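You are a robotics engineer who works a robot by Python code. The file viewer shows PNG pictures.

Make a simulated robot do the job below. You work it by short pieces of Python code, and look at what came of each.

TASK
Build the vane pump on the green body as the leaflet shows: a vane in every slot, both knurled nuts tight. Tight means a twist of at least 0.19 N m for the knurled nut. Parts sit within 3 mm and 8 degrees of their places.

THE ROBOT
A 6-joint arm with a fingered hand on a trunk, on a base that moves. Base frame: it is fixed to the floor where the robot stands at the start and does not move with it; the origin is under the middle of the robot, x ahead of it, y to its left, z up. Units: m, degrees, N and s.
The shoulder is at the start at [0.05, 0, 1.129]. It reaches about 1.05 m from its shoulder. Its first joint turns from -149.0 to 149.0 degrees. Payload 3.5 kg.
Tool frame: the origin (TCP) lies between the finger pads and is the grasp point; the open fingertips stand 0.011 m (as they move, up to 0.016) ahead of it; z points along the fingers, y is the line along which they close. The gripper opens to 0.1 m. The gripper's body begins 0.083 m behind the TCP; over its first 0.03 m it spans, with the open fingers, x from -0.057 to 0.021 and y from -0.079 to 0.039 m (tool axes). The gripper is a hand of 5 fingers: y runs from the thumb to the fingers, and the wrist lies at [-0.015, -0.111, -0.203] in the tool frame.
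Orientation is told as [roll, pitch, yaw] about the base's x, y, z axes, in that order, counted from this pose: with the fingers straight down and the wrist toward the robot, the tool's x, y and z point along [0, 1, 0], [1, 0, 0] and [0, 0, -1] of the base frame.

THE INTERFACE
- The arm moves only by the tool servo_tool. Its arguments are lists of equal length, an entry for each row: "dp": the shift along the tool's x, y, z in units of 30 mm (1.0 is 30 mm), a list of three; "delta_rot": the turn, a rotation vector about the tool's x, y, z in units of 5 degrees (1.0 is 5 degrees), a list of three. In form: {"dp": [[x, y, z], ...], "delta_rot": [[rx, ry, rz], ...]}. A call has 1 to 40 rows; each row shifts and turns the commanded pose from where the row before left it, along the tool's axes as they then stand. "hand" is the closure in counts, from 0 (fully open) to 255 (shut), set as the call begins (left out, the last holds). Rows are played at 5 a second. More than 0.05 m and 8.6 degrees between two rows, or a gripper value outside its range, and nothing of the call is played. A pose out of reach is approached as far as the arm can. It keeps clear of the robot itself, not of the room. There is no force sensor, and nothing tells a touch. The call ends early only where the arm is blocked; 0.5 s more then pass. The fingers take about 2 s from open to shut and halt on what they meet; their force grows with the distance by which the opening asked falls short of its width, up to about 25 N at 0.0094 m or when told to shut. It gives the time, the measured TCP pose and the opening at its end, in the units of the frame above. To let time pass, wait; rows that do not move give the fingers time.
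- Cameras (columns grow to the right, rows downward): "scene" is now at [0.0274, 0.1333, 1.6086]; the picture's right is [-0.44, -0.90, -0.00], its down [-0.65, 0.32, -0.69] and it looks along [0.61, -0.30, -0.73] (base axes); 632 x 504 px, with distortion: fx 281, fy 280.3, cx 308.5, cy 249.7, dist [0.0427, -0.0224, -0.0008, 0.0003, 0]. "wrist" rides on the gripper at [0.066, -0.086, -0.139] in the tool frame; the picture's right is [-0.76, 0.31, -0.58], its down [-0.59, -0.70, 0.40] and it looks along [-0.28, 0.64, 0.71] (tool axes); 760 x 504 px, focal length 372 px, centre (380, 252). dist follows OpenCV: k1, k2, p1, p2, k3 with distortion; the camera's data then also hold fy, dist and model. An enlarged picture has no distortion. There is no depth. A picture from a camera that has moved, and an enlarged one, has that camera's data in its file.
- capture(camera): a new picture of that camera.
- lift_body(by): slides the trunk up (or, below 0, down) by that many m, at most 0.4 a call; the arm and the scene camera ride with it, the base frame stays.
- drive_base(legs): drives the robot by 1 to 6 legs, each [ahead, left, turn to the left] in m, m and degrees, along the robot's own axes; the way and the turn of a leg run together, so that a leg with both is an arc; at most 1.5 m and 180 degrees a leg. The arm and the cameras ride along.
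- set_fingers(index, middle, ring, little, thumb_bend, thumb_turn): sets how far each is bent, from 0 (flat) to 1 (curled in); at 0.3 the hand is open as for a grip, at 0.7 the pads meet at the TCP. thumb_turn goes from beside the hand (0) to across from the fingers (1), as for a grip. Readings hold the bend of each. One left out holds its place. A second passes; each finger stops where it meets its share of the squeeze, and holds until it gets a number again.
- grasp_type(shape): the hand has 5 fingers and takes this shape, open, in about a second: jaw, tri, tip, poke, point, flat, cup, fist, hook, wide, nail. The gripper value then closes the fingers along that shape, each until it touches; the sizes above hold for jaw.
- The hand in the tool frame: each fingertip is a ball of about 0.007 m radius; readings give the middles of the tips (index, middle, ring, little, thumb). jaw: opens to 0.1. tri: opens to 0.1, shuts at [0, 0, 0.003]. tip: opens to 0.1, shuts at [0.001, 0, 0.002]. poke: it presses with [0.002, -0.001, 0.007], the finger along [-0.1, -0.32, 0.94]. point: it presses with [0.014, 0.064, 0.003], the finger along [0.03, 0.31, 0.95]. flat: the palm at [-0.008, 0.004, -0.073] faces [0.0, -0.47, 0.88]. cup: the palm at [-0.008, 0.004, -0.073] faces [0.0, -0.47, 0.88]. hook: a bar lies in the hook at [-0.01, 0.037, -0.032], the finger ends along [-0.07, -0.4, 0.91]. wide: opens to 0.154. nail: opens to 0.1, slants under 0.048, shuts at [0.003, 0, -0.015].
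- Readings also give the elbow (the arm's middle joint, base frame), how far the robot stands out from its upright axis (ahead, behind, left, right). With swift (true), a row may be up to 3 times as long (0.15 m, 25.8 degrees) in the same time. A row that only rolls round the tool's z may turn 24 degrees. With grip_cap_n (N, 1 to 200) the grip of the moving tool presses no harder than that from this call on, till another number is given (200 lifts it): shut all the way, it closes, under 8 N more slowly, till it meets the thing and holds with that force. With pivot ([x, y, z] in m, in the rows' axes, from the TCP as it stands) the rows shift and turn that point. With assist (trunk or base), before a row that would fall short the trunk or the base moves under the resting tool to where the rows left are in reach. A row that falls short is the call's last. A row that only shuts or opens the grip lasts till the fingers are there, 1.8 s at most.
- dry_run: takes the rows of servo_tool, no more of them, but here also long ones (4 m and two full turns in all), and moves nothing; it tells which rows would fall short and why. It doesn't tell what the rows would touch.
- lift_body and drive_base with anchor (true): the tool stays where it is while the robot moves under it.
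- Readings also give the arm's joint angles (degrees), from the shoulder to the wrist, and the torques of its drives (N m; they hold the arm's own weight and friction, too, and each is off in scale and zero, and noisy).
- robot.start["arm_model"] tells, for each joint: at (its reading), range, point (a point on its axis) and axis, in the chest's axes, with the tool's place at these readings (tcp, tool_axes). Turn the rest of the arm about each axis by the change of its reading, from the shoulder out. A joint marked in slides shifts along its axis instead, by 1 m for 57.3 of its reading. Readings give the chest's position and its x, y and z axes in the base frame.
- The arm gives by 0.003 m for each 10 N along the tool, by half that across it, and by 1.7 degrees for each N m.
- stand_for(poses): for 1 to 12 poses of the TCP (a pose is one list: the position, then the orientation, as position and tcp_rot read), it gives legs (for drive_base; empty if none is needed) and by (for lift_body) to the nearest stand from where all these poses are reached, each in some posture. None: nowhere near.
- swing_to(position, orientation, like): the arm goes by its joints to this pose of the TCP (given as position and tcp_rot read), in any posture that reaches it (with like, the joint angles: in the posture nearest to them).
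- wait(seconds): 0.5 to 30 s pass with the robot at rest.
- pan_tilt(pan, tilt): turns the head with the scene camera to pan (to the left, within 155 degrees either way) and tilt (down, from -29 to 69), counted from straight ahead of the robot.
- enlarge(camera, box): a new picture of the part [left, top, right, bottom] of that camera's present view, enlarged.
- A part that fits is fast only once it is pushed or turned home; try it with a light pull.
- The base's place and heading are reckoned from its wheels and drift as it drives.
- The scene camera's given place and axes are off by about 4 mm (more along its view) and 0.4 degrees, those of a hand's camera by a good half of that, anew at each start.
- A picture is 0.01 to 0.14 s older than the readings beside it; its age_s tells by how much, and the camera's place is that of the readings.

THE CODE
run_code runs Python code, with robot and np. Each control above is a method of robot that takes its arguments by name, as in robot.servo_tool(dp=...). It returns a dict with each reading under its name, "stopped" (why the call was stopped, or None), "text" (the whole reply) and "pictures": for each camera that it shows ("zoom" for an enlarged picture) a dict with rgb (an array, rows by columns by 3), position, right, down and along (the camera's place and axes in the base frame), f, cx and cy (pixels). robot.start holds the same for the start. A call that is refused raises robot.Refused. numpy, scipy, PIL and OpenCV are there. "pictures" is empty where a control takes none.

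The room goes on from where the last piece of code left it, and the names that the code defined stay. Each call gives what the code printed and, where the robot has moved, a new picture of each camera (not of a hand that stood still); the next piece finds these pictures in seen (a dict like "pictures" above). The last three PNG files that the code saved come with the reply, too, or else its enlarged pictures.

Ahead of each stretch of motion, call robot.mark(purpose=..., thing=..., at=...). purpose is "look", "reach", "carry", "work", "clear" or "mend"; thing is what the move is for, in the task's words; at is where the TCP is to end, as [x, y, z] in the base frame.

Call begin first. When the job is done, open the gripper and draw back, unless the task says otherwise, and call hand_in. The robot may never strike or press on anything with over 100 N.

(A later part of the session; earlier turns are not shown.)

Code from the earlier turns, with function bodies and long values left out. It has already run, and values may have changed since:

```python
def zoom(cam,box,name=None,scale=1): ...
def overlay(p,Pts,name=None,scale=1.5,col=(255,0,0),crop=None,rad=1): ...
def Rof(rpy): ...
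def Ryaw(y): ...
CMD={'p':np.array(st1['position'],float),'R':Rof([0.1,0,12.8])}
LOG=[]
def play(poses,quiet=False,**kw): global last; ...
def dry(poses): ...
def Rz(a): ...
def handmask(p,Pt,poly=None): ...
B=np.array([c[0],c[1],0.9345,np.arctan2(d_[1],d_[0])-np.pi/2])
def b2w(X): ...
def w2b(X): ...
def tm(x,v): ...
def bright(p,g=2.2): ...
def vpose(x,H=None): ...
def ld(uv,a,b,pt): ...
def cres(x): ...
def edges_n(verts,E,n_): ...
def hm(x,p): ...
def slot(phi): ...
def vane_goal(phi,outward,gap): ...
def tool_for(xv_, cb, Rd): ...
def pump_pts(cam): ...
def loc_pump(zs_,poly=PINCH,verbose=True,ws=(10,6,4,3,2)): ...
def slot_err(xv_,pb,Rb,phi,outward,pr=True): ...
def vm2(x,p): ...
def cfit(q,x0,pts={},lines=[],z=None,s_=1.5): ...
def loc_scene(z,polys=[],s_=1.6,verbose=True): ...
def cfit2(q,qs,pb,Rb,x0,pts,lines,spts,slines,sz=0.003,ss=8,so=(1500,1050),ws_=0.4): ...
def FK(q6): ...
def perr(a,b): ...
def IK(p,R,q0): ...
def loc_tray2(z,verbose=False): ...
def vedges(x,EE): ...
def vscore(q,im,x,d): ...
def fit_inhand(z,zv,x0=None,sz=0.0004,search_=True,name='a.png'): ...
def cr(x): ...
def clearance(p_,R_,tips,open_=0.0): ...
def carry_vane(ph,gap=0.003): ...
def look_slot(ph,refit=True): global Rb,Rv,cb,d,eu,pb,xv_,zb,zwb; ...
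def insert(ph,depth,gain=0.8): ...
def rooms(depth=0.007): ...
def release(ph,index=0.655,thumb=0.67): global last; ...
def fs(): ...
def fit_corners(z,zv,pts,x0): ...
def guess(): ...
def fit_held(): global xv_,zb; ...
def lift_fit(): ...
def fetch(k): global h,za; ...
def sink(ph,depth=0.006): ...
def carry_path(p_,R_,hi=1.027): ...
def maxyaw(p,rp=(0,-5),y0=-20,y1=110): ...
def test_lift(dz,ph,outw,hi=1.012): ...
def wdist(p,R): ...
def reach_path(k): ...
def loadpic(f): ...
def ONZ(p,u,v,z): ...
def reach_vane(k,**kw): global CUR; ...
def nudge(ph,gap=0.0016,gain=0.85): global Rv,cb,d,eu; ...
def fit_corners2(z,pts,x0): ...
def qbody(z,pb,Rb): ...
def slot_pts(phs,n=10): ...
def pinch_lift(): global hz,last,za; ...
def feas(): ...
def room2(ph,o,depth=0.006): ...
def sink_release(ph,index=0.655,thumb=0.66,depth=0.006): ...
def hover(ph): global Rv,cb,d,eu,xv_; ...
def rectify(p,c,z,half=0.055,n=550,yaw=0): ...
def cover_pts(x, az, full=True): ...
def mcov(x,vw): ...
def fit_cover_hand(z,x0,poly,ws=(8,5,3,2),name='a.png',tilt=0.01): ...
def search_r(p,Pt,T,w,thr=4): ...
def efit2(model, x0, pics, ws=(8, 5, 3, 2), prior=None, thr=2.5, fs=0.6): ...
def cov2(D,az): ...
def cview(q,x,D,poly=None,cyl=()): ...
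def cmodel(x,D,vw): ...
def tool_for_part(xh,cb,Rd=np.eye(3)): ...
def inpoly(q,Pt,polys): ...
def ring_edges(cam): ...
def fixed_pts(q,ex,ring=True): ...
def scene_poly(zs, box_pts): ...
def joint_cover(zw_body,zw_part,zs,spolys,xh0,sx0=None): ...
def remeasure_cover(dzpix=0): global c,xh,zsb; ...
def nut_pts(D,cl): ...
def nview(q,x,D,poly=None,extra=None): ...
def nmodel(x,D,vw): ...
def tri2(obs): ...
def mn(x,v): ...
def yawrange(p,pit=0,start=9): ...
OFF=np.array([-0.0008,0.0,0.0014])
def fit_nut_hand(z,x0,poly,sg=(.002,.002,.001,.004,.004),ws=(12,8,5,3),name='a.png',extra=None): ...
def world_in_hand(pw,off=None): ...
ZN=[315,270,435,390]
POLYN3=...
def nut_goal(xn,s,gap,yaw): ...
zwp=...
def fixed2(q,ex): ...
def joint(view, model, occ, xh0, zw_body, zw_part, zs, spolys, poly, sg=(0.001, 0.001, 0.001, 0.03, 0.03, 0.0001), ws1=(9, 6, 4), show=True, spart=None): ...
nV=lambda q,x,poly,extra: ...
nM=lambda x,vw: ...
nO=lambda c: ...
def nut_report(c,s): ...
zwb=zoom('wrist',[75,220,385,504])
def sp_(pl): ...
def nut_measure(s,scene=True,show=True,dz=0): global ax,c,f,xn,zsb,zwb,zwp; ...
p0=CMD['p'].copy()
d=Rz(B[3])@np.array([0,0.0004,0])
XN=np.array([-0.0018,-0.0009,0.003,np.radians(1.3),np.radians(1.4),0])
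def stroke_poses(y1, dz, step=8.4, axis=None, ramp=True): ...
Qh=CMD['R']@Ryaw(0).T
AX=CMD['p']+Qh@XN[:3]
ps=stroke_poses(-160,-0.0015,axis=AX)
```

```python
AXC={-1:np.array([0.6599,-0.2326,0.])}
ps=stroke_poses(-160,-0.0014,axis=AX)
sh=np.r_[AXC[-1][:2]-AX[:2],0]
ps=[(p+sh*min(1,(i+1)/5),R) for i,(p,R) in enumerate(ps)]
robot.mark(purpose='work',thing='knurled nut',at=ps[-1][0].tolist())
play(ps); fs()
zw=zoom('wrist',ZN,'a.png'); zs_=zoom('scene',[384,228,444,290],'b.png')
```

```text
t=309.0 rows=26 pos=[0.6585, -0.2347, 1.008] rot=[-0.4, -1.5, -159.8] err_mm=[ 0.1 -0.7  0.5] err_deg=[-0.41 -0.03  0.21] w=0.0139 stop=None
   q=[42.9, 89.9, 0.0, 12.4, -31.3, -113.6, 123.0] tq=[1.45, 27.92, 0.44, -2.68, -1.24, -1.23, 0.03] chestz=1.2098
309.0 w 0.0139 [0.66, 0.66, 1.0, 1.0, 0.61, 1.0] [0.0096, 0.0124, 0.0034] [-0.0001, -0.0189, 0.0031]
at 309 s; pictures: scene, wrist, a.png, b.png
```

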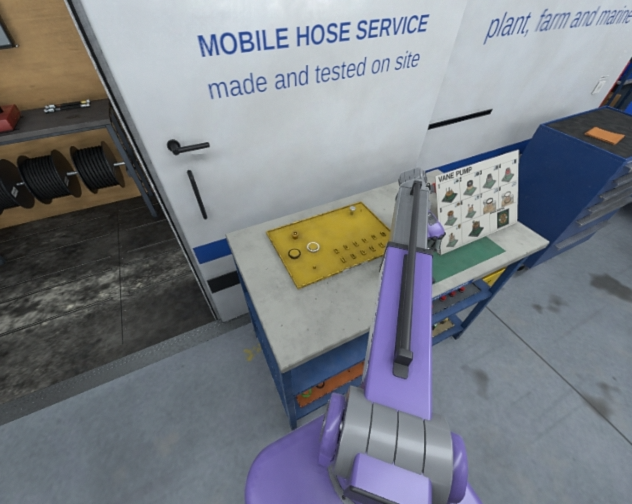

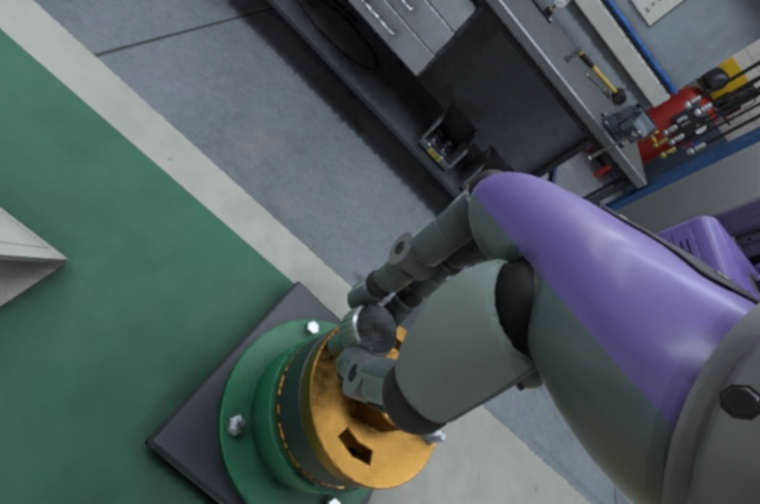

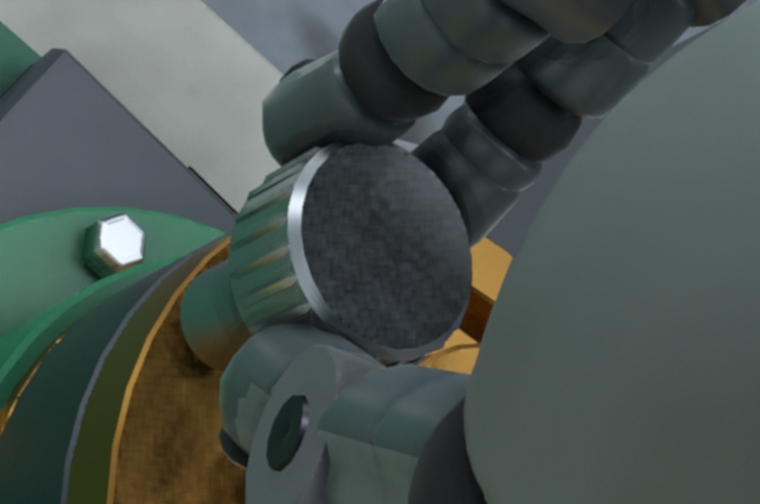

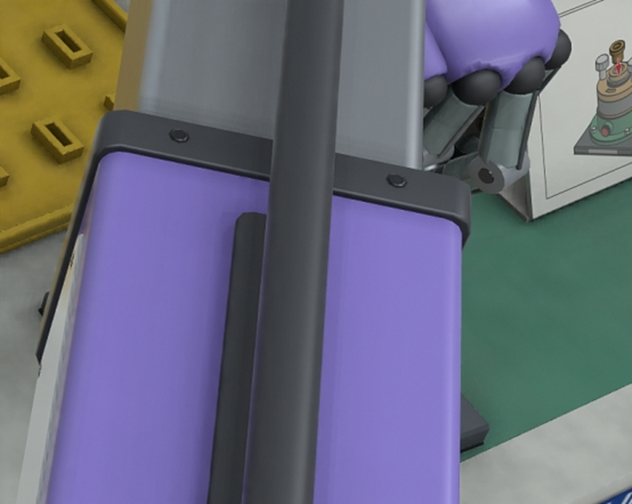

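```python
WB=[130,270,480,504]
nut_measure(-1,scene=False)
```

```text
n [76, 31] med 0.24 hand off [-2.11 -0.06  0.3 ] in hand [-2.17 -0.75  1.49] [ 1.74 -0.2  -0.  ]
nut top [-1.03  0.12 75.49] foot [-1.87 -0.71 40.39] axis lean deg [1.37 1.35]
at 309 s; pictures: a.png, b.png
```

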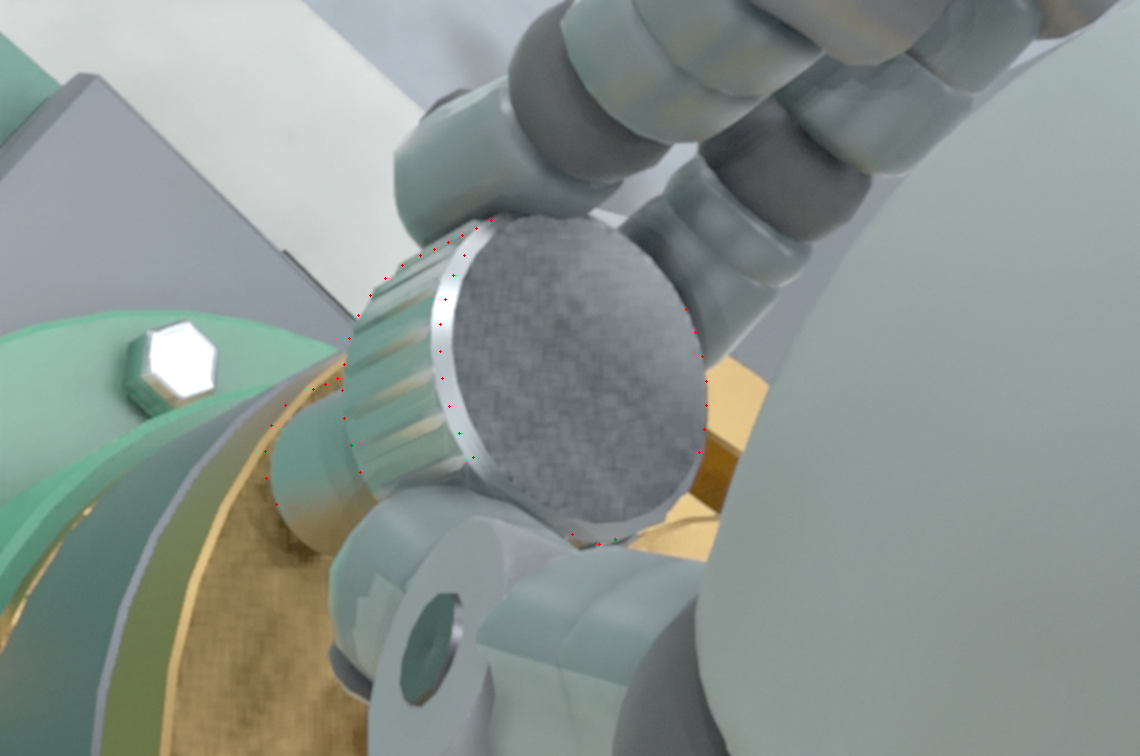

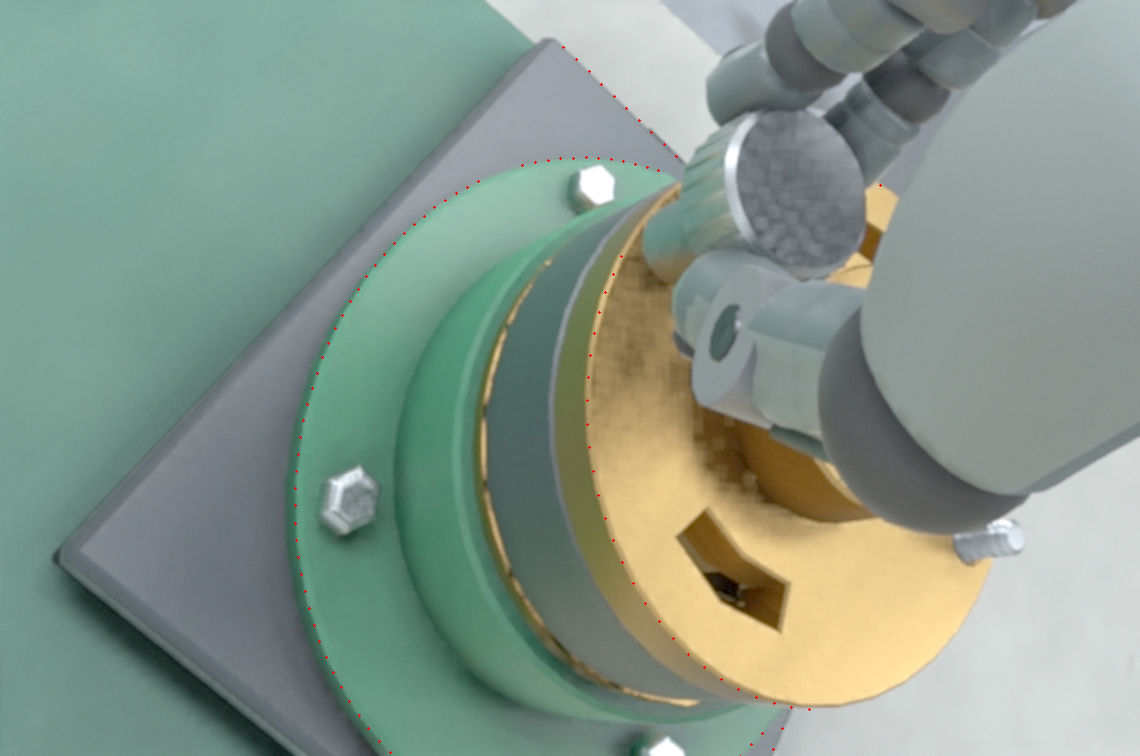

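```python
NH_XY=np.array([-0.0014,-0.0006,0])   # nut axis in hand frame at grip
def stud_pose(s,yaw,z,pit=0):
    R=Rof([0,pit,yaw]); Q=R@Ryaw(0).T
    p=AXC[s]-Q@NH_XY; p[2]=z
    return p,R
def yaw_rows(s,y0,y1,z0,z1,step=8.4,zmid=None,pit=0):
    n=int(np.ceil(abs(y1-y0)/step))+2; w=np.ones(n); w[[0,-1]]=0.3; w[[1,-2]]=0.7; k=np.cumsum(w)/w.sum()
    zs=np.interp(k,[0,1],[z0,z1]) if zmid is None else np.interp(k,[0,0.12,0.8,1],[z0,zmid,zmid,z1])
    return [stud_pose(s,y0+(y1-y0)*a,z,pit) for a,z in zip(k,zs)]
ps=[(CMD['p'],CMD['R'])]*3+yaw_rows(-1,CMD['yaw'],38,CMD['p'][2],1.0052,zmid=1.0095)
print(len(ps),dry(ps).split('\n')[0])
robot.mark(purpose='work',thing='knurled nut',at=ps[-1][0].tolist())
play(ps,hand=150); fs()
WB=[75,220,385,504]
xn=world_in_hand(b2w(np.array([0,-.0375,.0758]))); print(xn)
nut_measure(-1,dz=2)
```

```text
29 every row is in reach
t=316.1 rows=29 pos=[0.6589, -0.2318, 1.0058] rot=[-0.2, 0.0, 38.1] err_mm=[-1.7 -0.5  0.6] err_deg=[-0.16 -0.12  0.1 ] w=0.0413 stop=None
   q=[61.4, 90.0, 0.0, 9.1, 36.8, -87.8, -87.5] tq=[-0.27, 24.28, 0.77, -1.1, 0.76, 0.1, -0.06] chestz=1.2101
316.1 w 0.0413 [0.54, 0.54, 0.94, 0.96, 0.54, 1.0] [0.0083, 0.0283, 0.0042] [-0.0004, -0.0287, 0.0034]
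[-0.0013 -0.0007  0.003   0.      0.      0.    ]
n [226, 29, 260, 65] med 0.21 hand off [-0.71  0.29  0.9 ] in hand [-1.42 -1.04  4.15] [0.92 0.41 0.  ]
nut top [ 0.23 -0.09 76.45] foot [-0.1   0.16 41.33] axis lean deg [ 0.55 -0.4 ]
at 316 s; pictures: scene, wrist, a.png, b.png
```

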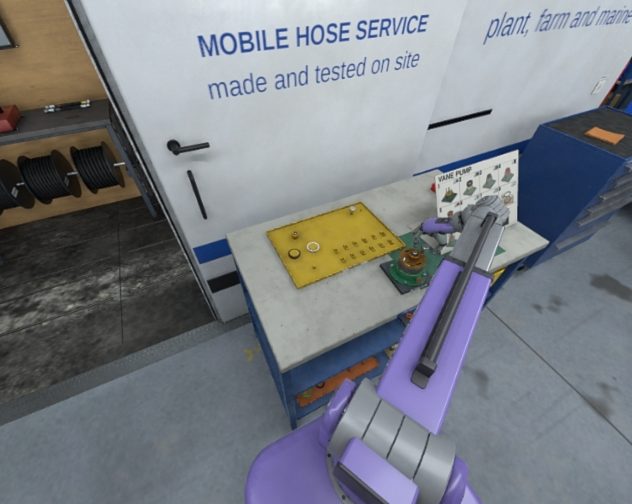

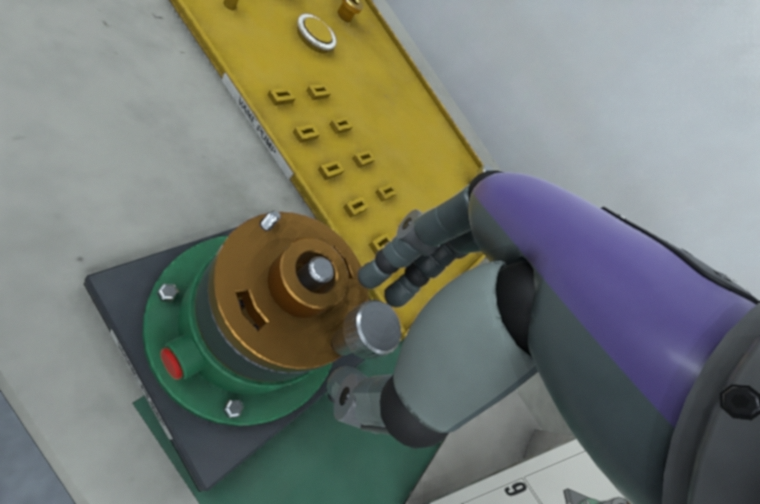

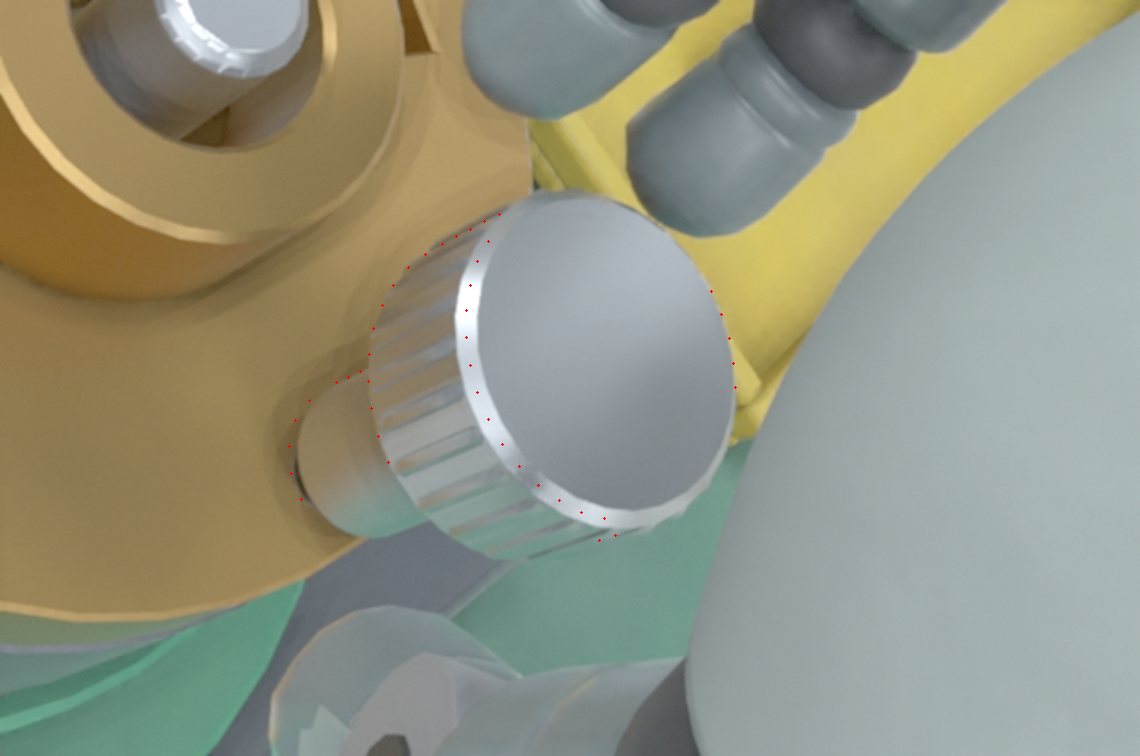

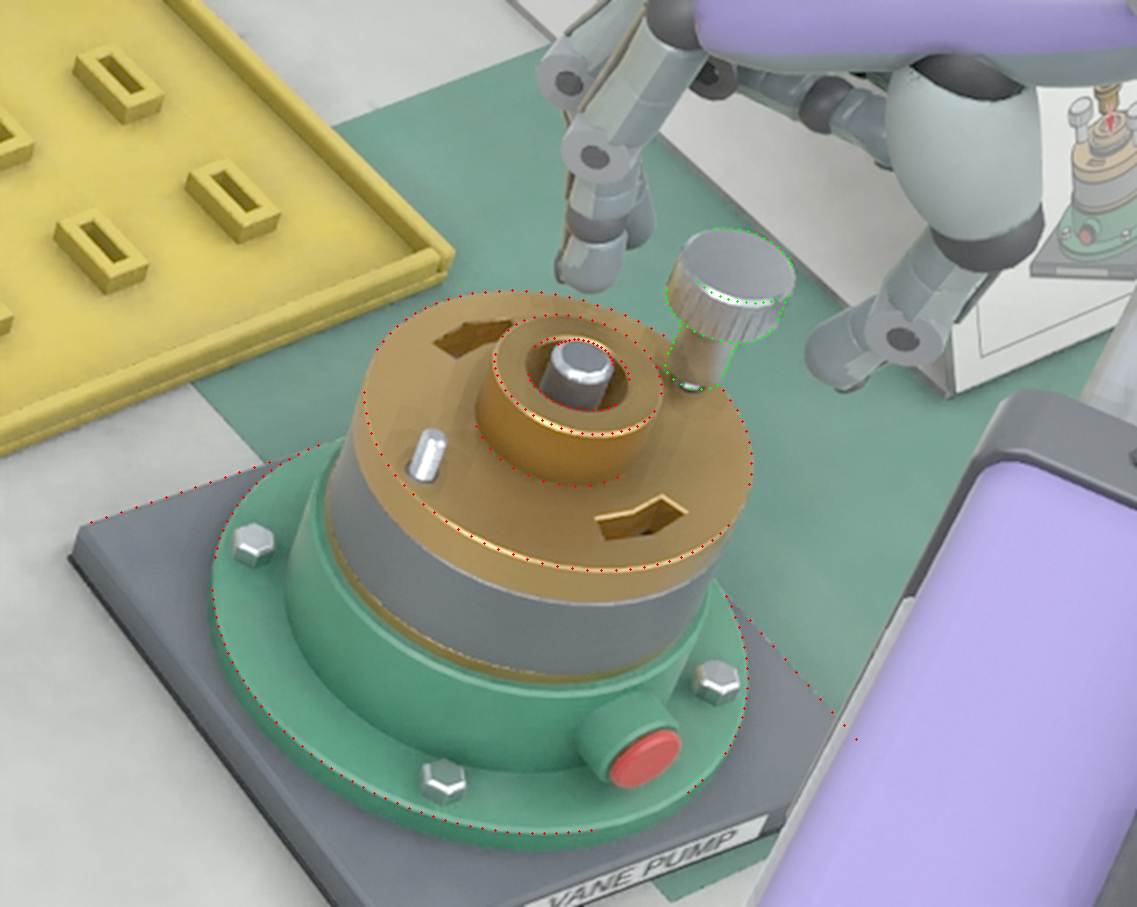

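```python
ps=[(CMD['p'],CMD['R'])]*6+yaw_rows(-1,38,-112,CMD['p'][2],1.0045)
print(len(ps),dry(ps).split('\n')[0])
robot.mark(purpose='work',thing='knurled nut',at=ps[-1][0].tolist())
play(ps,hand=255,grip_cap_n=18); fs()
WB=[130,270,480,504]
nut_measure(-1,scene=False)
```

```text
26 every row is in reach
t=322.9 rows=26 pos=[0.6612, -0.2356, 1.005] rot=[0.1, -0.5, -112.3] err_mm=[ 1.3 -1.5  0.5] err_deg=[-0.5  0.1 -0.3] w=0.0143 stop=None
   q=[41.8, 89.9, 0.0, 7.2, -37.2, -85.8, 84.8] tq=[1.23, 22.58, 0.11, -2.37, -1.21, -0.54, -0.08] chestz=1.2104
322.9 w 0.0143 [0.66, 0.65, 1.0, 1.0, 0.61, 1.0] [0.0091, 0.0114, 0.0028] [-0.0008, -0.0176, 0.0024]
n [83, 27] med 0.43 hand off [ 0.03 -1.01  4.61] in hand [-1.62 -1.96  3.23] [ 0.65 -1.07 -0.  ]
nut top [-0.46 -0.19 78.51] foot [-0.48 -1.28 43.41] axis lean deg [0.03 1.78]
at 323 s; pictures: scene, wrist, a.png, b.png
```

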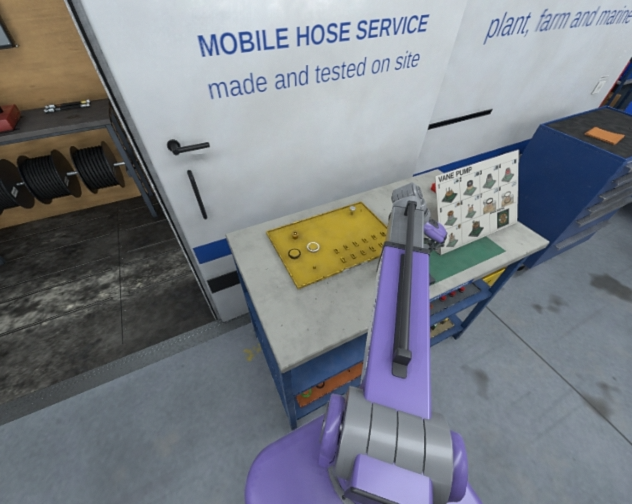

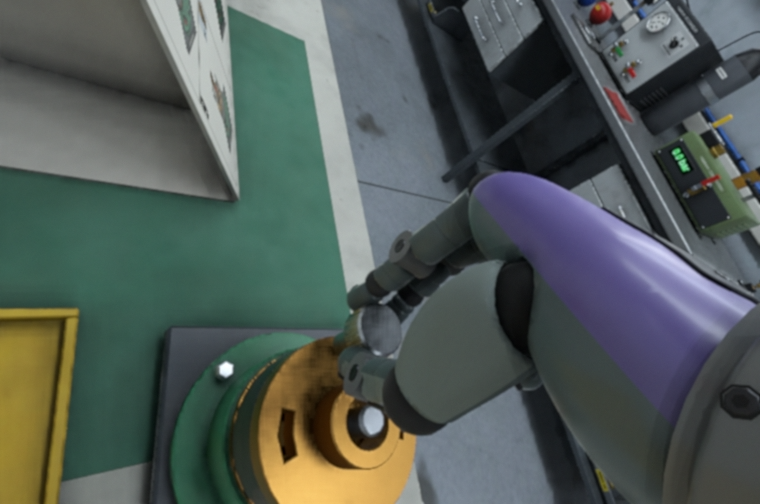

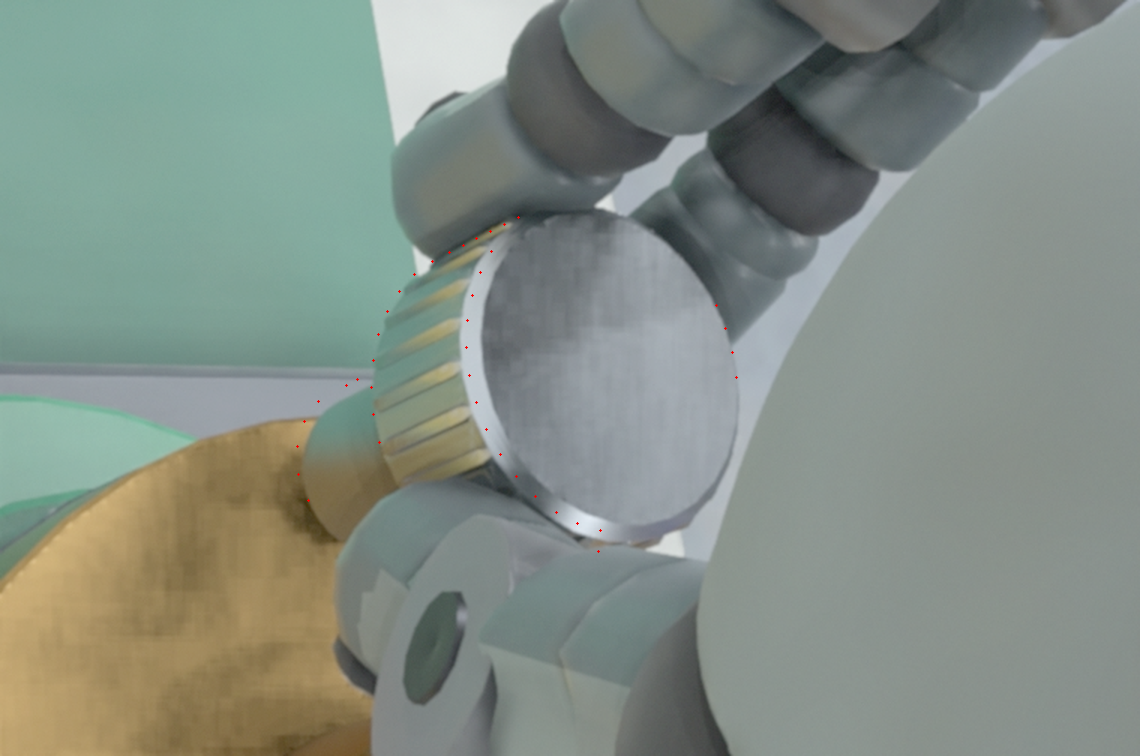

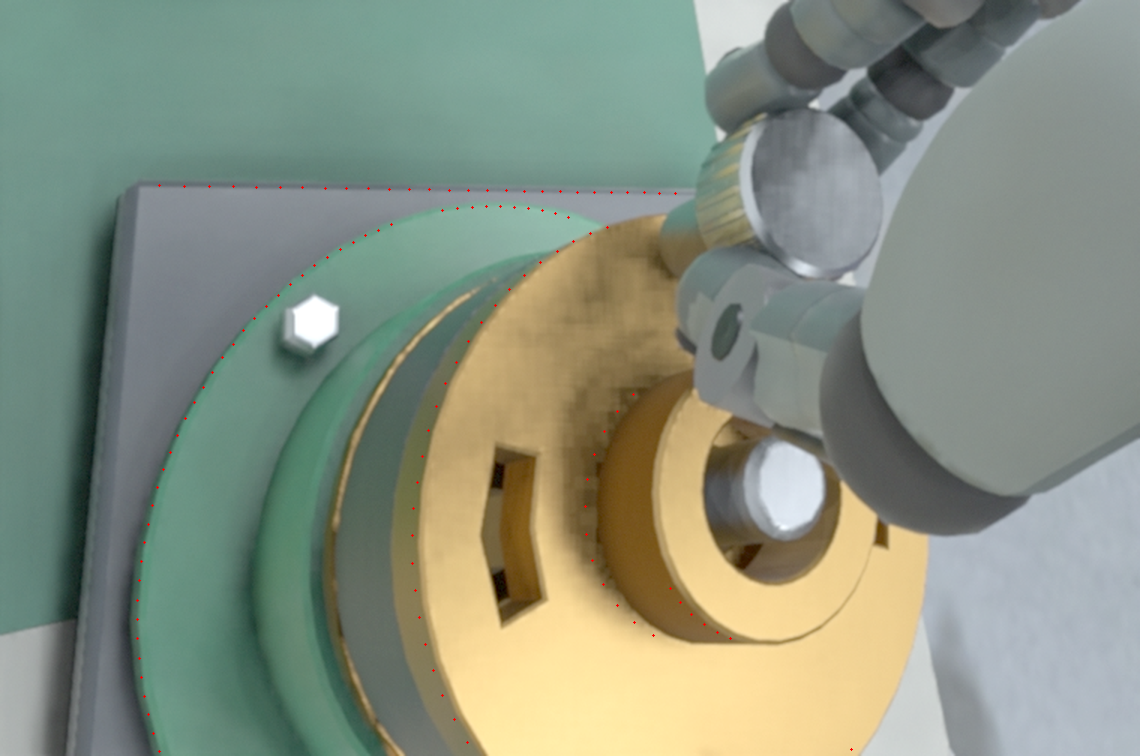

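```python
def body_overlay(z,name,hand=None,ex=()):
    p0=w2b(CMD['p']+OFF); Rb0=Rz(-B[3])@CMD['R']@Ryaw(0).T
    qb=qbody(z,*(hand or (p0,Rb0))); Pw,Tw,rw=fixed2(qb,list(ex)); mk=handmask(qb,Pw,POLYN3)
    overlay(bright(qb),Pw[mk],name,scale=1.5)
body_overlay(zwb,'c.png')
xn=world_in_hand(b2w(np.array([0,-.0375,.0758]))); print(xn)
xn=fit_nut_hand(zwp,np.r_[-0.0015,-0.0005,0.004,0,0,0],POLYN3,sg=(.002,.002,.002,.03,.03))
```

```text
[-0.0014 -0.0005  0.0037  0.      0.      0.    ]
nut in hand [-1.12 -1.98  2.68] [-0.99  0.15] n [30] med 0.39 sd [0.26 0.2  0.43] [0.19 0.23]
at 323 s; pictures: c.png, a.png
```

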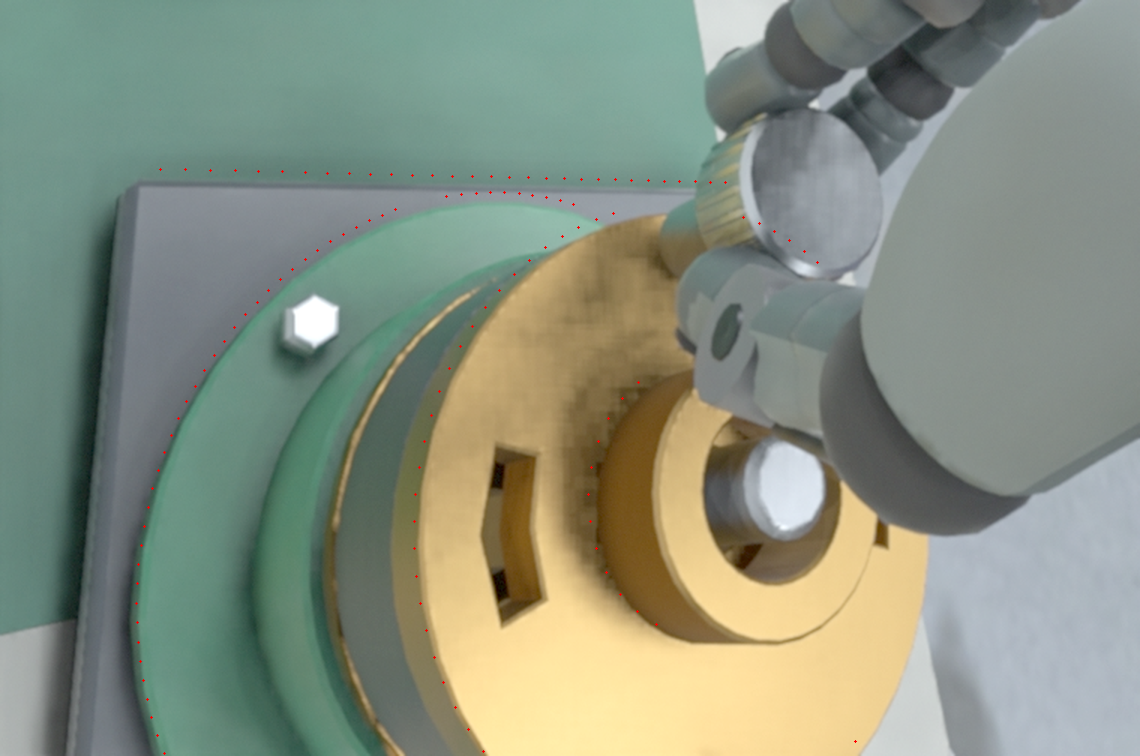

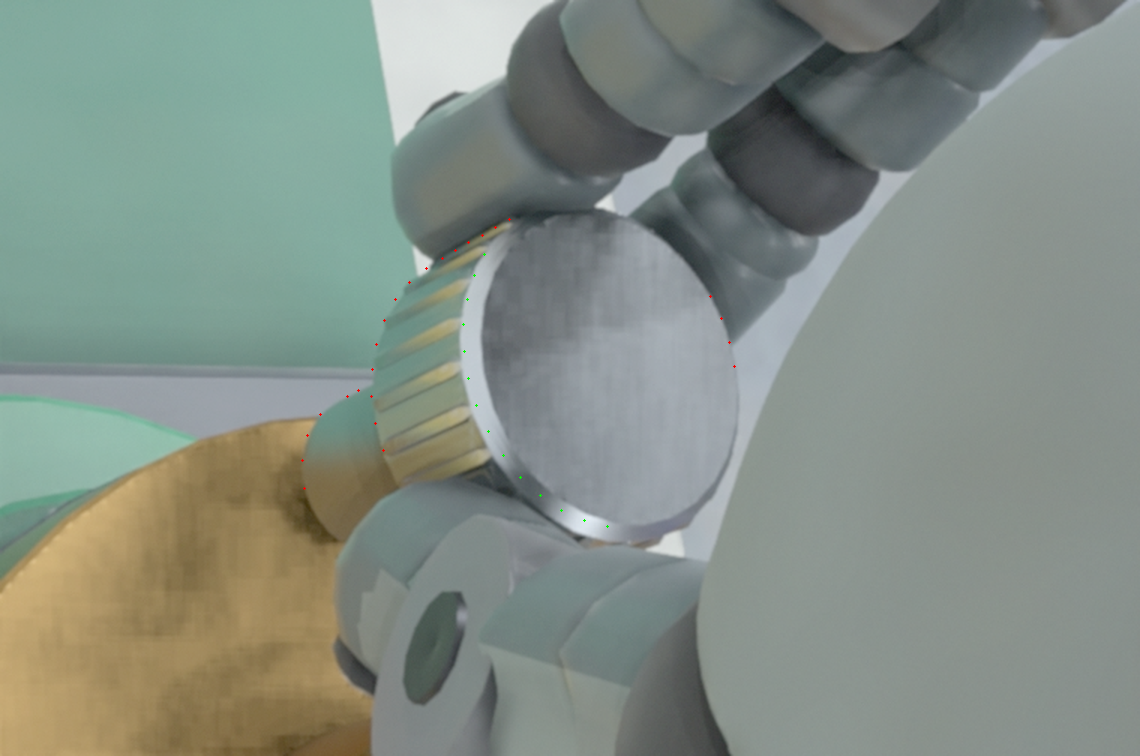

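```python
ps=yaw_rows(-1,CMD['yaw'],-162,CMD['p'][2],1.0040)
print(len(ps),dry(ps).split('\n')[0])
robot.mark(purpose='work',thing='knurled nut',at=ps[-1][0].tolist())
play(ps); fs()
zwp2=zoom('wrist',ZN)
xn=fit_nut_hand(zwp2,xn,POLYN3,sg=(.002,.002,.002,.03,.03))
```

```text
8 every row is in reach
t=325.1 rows=8 pos=[0.6587, -0.2345, 1.0053] rot=[0.3, -0.1, -162.0] err_mm=[-0.1 -0.9  1.3] err_deg=[-0.32  0.    0.  ] w=0.0143 stop=None
   q=[43.3, 89.9, 0.0, 12.4, -29.6, -113.3, 125.4] tq=[0.0, 23.09, 0.42, -5.65, -0.44, -2.1, -0.19] chestz=1.2104
325.1 w 0.0143 [0.66, 0.65, 1.0, 1.0, 0.6, 1.0] [0.009, 0.0116, 0.0027] [0.0004, -0.0186, 0.0011]
nut in hand [-1.42 -1.6   3.1 ] [ 0.42 -1.16] n [27] med 0.49 sd [0.3  0.21 0.46] [0.25 0.36]
at 325 s; pictures: scene, wrist, a.png
```

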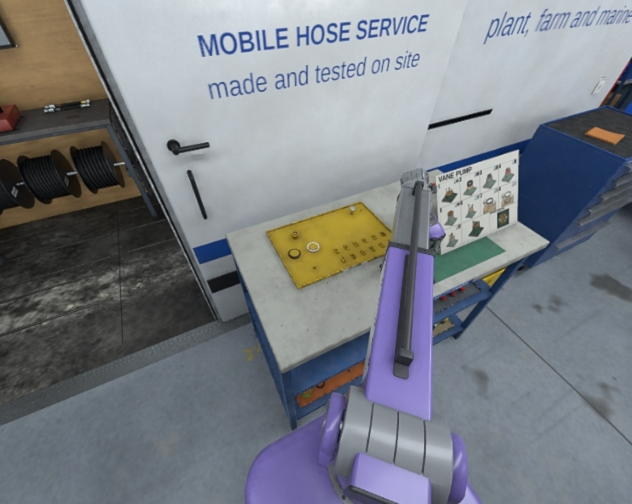

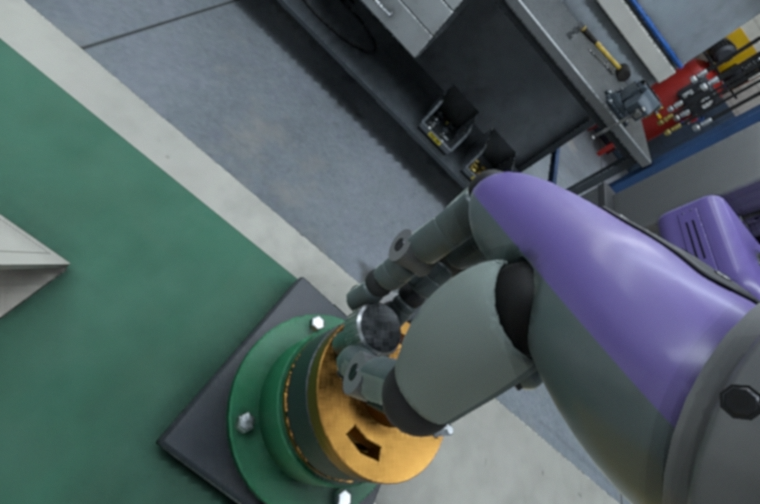

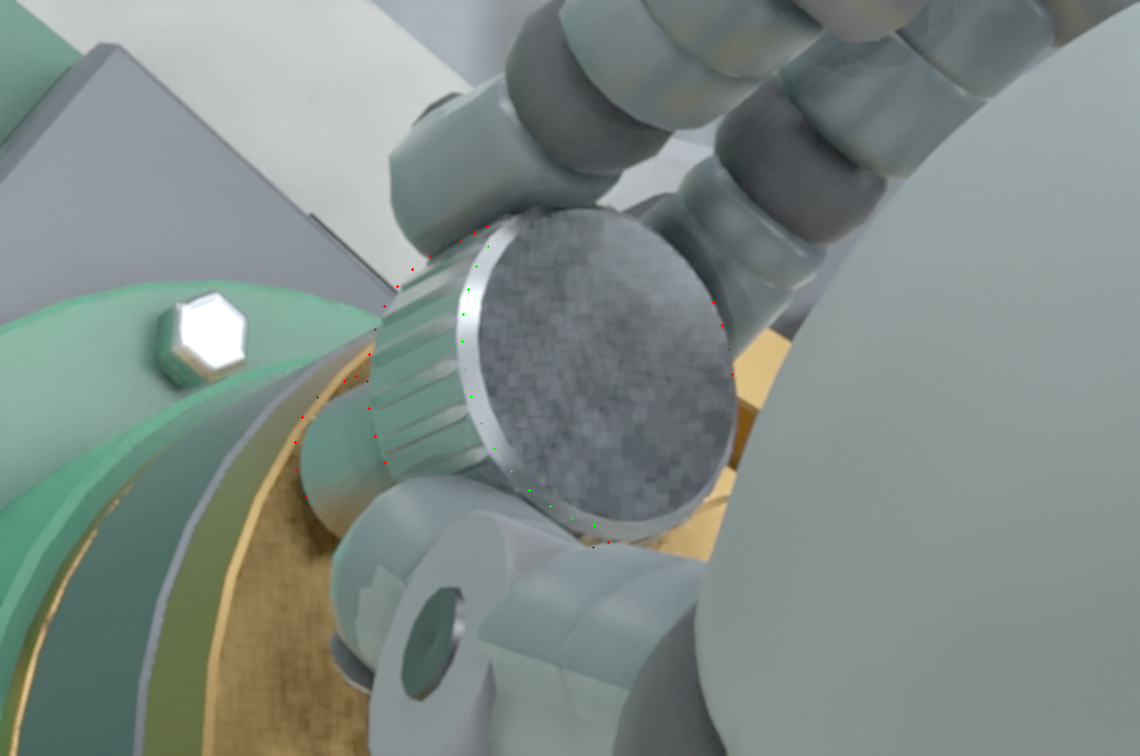

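```python
AM=robot.start['arm_model']; print(AM)
print(len(LOG))
T=np.array([l[5] for l in LOG]); Qj=np.array([l[4] for l in LOG])
print(T.mean(0),T.std(0))
```

```text
{'at': [63.57, 119.67, 0.0, 8.96, 33.11, -99.35, -52.05], 'range': [[-147.0, 147.0], [38.0, 138.0], [0.0, 0.0], [0.0, 19.0], [-164.0, 164.0], [-115.0, 115.0], [-172.0, 172.0]], 'point': [[0.0499, 0.0005, -0.1297], [0.0499, 0.0006, 0.0003], [0.1891, -0.2795, 0.1787], [0.2573, -0.4166, 0.266], [0.2573, -0.4166, 0.266], [0.296, -0.4944, 0.3156], [0.3351, -0.4944, 0.2636]], 'axis': [[0.0001, -0.0005, -1.0], [-0.8955, -0.445, 0.0002], [0.0, 0.0, 0.0], [0.3867, -0.7779, 0.4954], [0.3867, -0.7779, 0.4954], [-0.6297, -0.6152, -0.4744], [0.602, -0.0004, -0.7985]], 'slides': [False, False, False, True, False, False, False], 'tcp': [0.4072, -0.4795, 0.1126], 'tool_axes': [[0.0, 1.0, -0.0005], [1.0, 0.0, 0.0002], [0.0002, -0.0005, -1.0]]}
112
[ 0.2184 23.8054  0.4729 -0.9682 -0.0329  0.5377 -0.0245] [0.36   3.2262 0.2279 2.2615 0.7424 0.4595 0.0593]
at 325 s; pictures: none, as the robot has not moved
```

```python
ps=[(CMD['p'],CMD['R'])]*3+yaw_rows(-1,CMD['yaw'],38,CMD['p'][2],1.0045,zmid=1.009)
print(len(ps),dry(ps).split('\n')[0])
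robot.mark(purpose='work',thing='knurled nut',at=ps[-1][0].tolist())
play(ps,hand=155); fs()
WB=[75,220,385,504]
xn=world_in_hand(b2w(np.array([0,-.0375,.0745])))
nut_measure(-1,dz=3)
```

```text
29 every row is in reach
t=332.3 rows=29 pos=[0.6607, -0.2334, 1.0044] rot=[-0.4, 0.0, 37.9] err_mm=[ 0.1 -2.1 -0.1] err_deg=[-0.32 -0.25 -0.1 ] w=0.0408 stop=None
   q=[61.5, 89.9, 0.0, 9.1, 37.0, -87.5, -87.6] tq=[0.97, 22.69, 0.36, -0.57, 0.87, 0.02, -0.08] chestz=1.2092
332.3 w 0.0408 [0.54, 0.55, 0.94, 0.96, 0.53, 1.0] [0.0086, 0.0274, 0.0037] [-0.0005, -0.0276, 0.0017]
n [227, 31, 261, 64] med 0.23 hand off [-0.92  0.01  1.37] in hand [-1.09 -0.83  4.  ] [1.08 0.69 0.  ]
nut top [ 0.16  0.04 76.07] foot [-0.31  0.15 40.95] axis lean deg [ 0.77 -0.18]
at 332 s; pictures: scene, wrist, a.png, b.png
```

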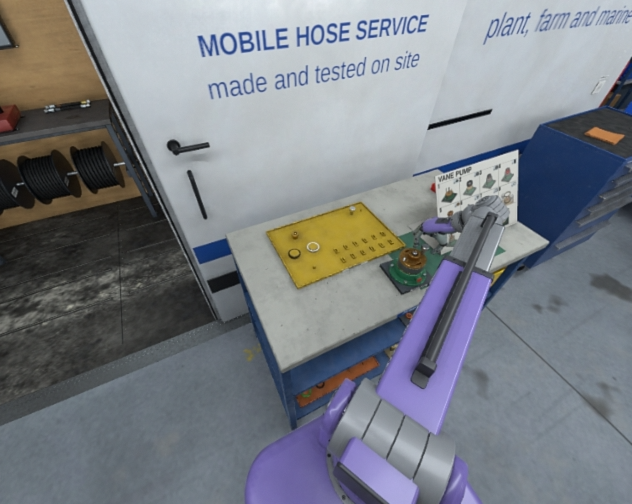

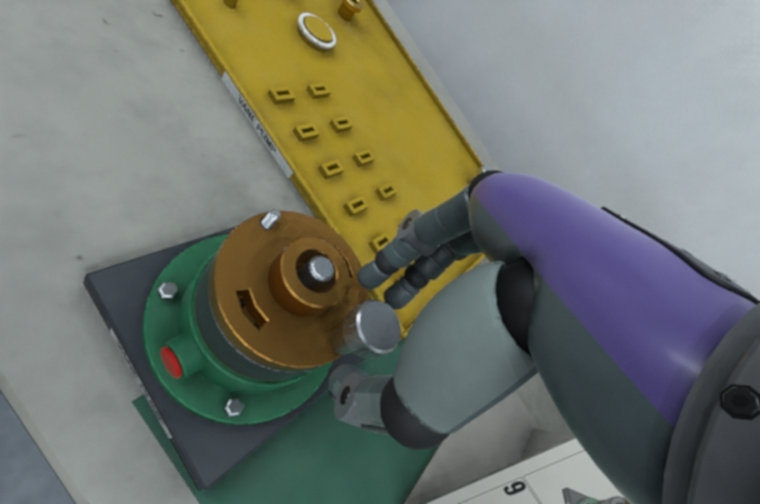

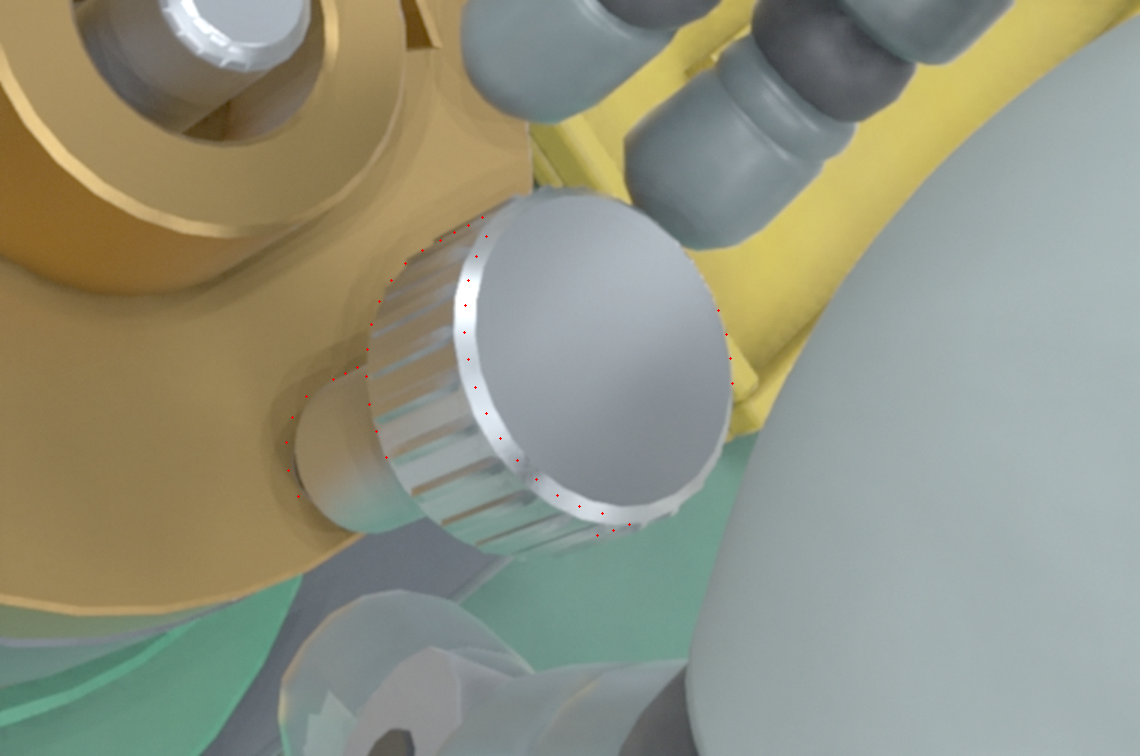

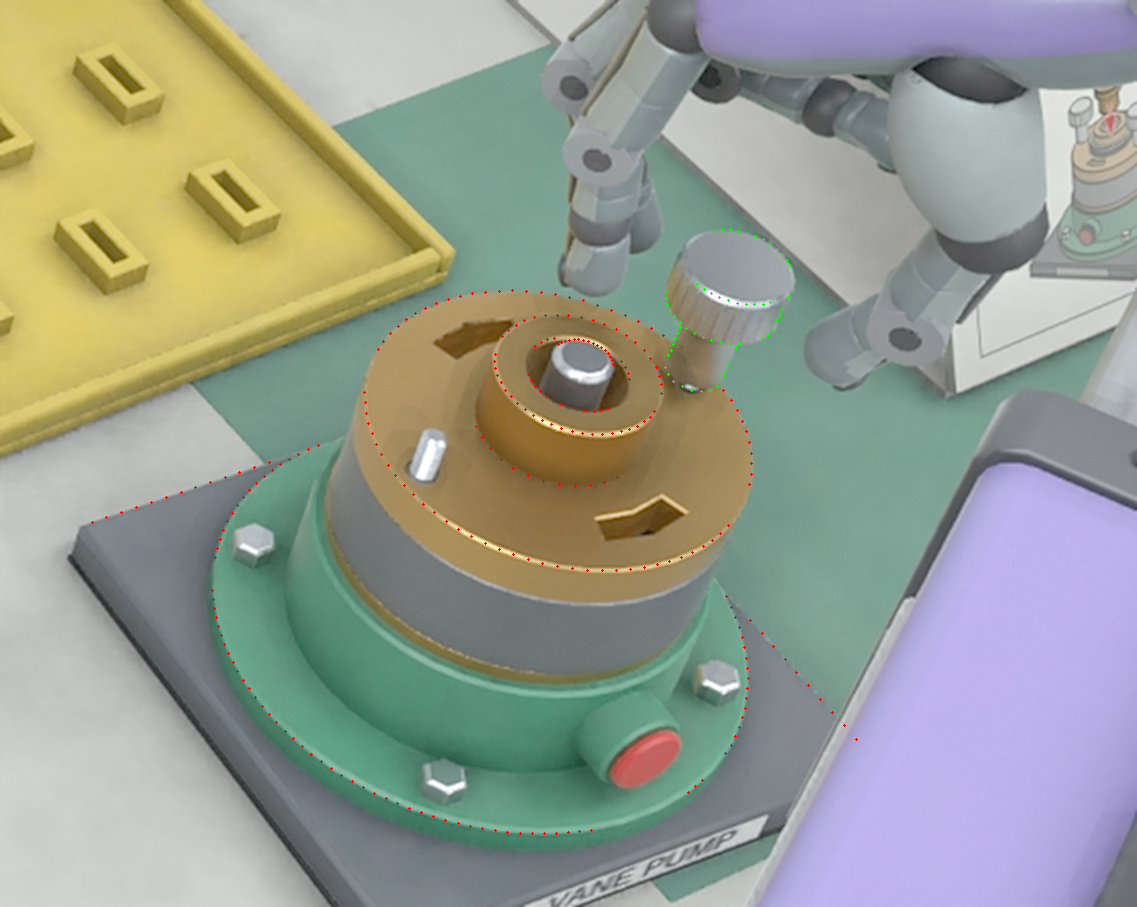

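```python
def stroke(s,y1,dz=-0.0005,cap=16,nclose=5):
    ps=[(CMD['p'],CMD['R'])]*nclose+yaw_rows(s,CMD['yaw'],y1,CMD['p'][2],CMD['p'][2]+dz,pit=PIT[s])
    t_=dry(ps); assert t_.startswith('every'),t_
    robot.mark(purpose='work',thing='knurled nut',at=ps[-1][0].tolist())
    return play(ps,hand=255,grip_cap_n=cap)
def back(s,y1,z1,hand=165,up=0.004):
    ps=[(CMD['p'],CMD['R'])]*3+yaw_rows(s,CMD['yaw'],y1,CMD['p'][2],z1,zmid=z1+up,pit=PIT[s])
    t_=dry(ps); assert t_.startswith('every'),t_
    robot.mark(purpose='work',thing='knurled nut',at=ps[-1][0].tolist())
    return play(ps,hand=hand)
PIT={-1:0,1:0}
HIST=[(0,76.45),(200,76.07)]
stroke(-1,-160); fs()
back(-1,78,1.0050); fs()
zs_=zoom('scene',[384,228,444,290],'b.png'); zw=zoom('wrist',ZN,'a.png')
```

```text
t=340.0 rows=31 pos=[0.659, -0.2347, 1.0059] rot=[0.5, 0.0, -159.9] err_mm=[ 0.2 -1.1  1.9] err_deg=[-0.47 -0.17  0.1 ] w=0.0128 stop=None
   q=[43.0, 89.9, 0.0, 12.2, -30.3, -112.2, 123.8] tq=[0.94, 25.28, 0.62, 0.2, -0.64, -0.18, 0.1] chestz=1.2092
340.0 w 0.0128 [0.66, 0.65, 1.0, 1.0, 0.65, 1.0] [0.0085, 0.0123, 0.0039] [-0.0013, -0.0177, 0.0031]
t=348.4 rows=34 pos=[0.6594, -0.2316, 1.0062] rot=[-0.1, 0.1, 78.2] err_mm=[-0.2 -0.5  1.2] err_deg=[-0.12 -0.08  0.2 ] w=0.0366 stop=None
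   q=[58.8, 90.1, 0.0, 13.2, 31.8, -109.7, -118.7] tq=[-0.02, 25.97, 0.48, -0.66, 0.72, -0.42, -0.03] chestz=1.2092
348.4 w 0.0366 [0.57, 0.56, 0.93, 0.96, 0.55, 1.0] [0.0074, 0.024, 0.0037] [0.0008, -0.0265, 0.0032]
at 348 s; pictures: scene, wrist, b.png, a.png
```

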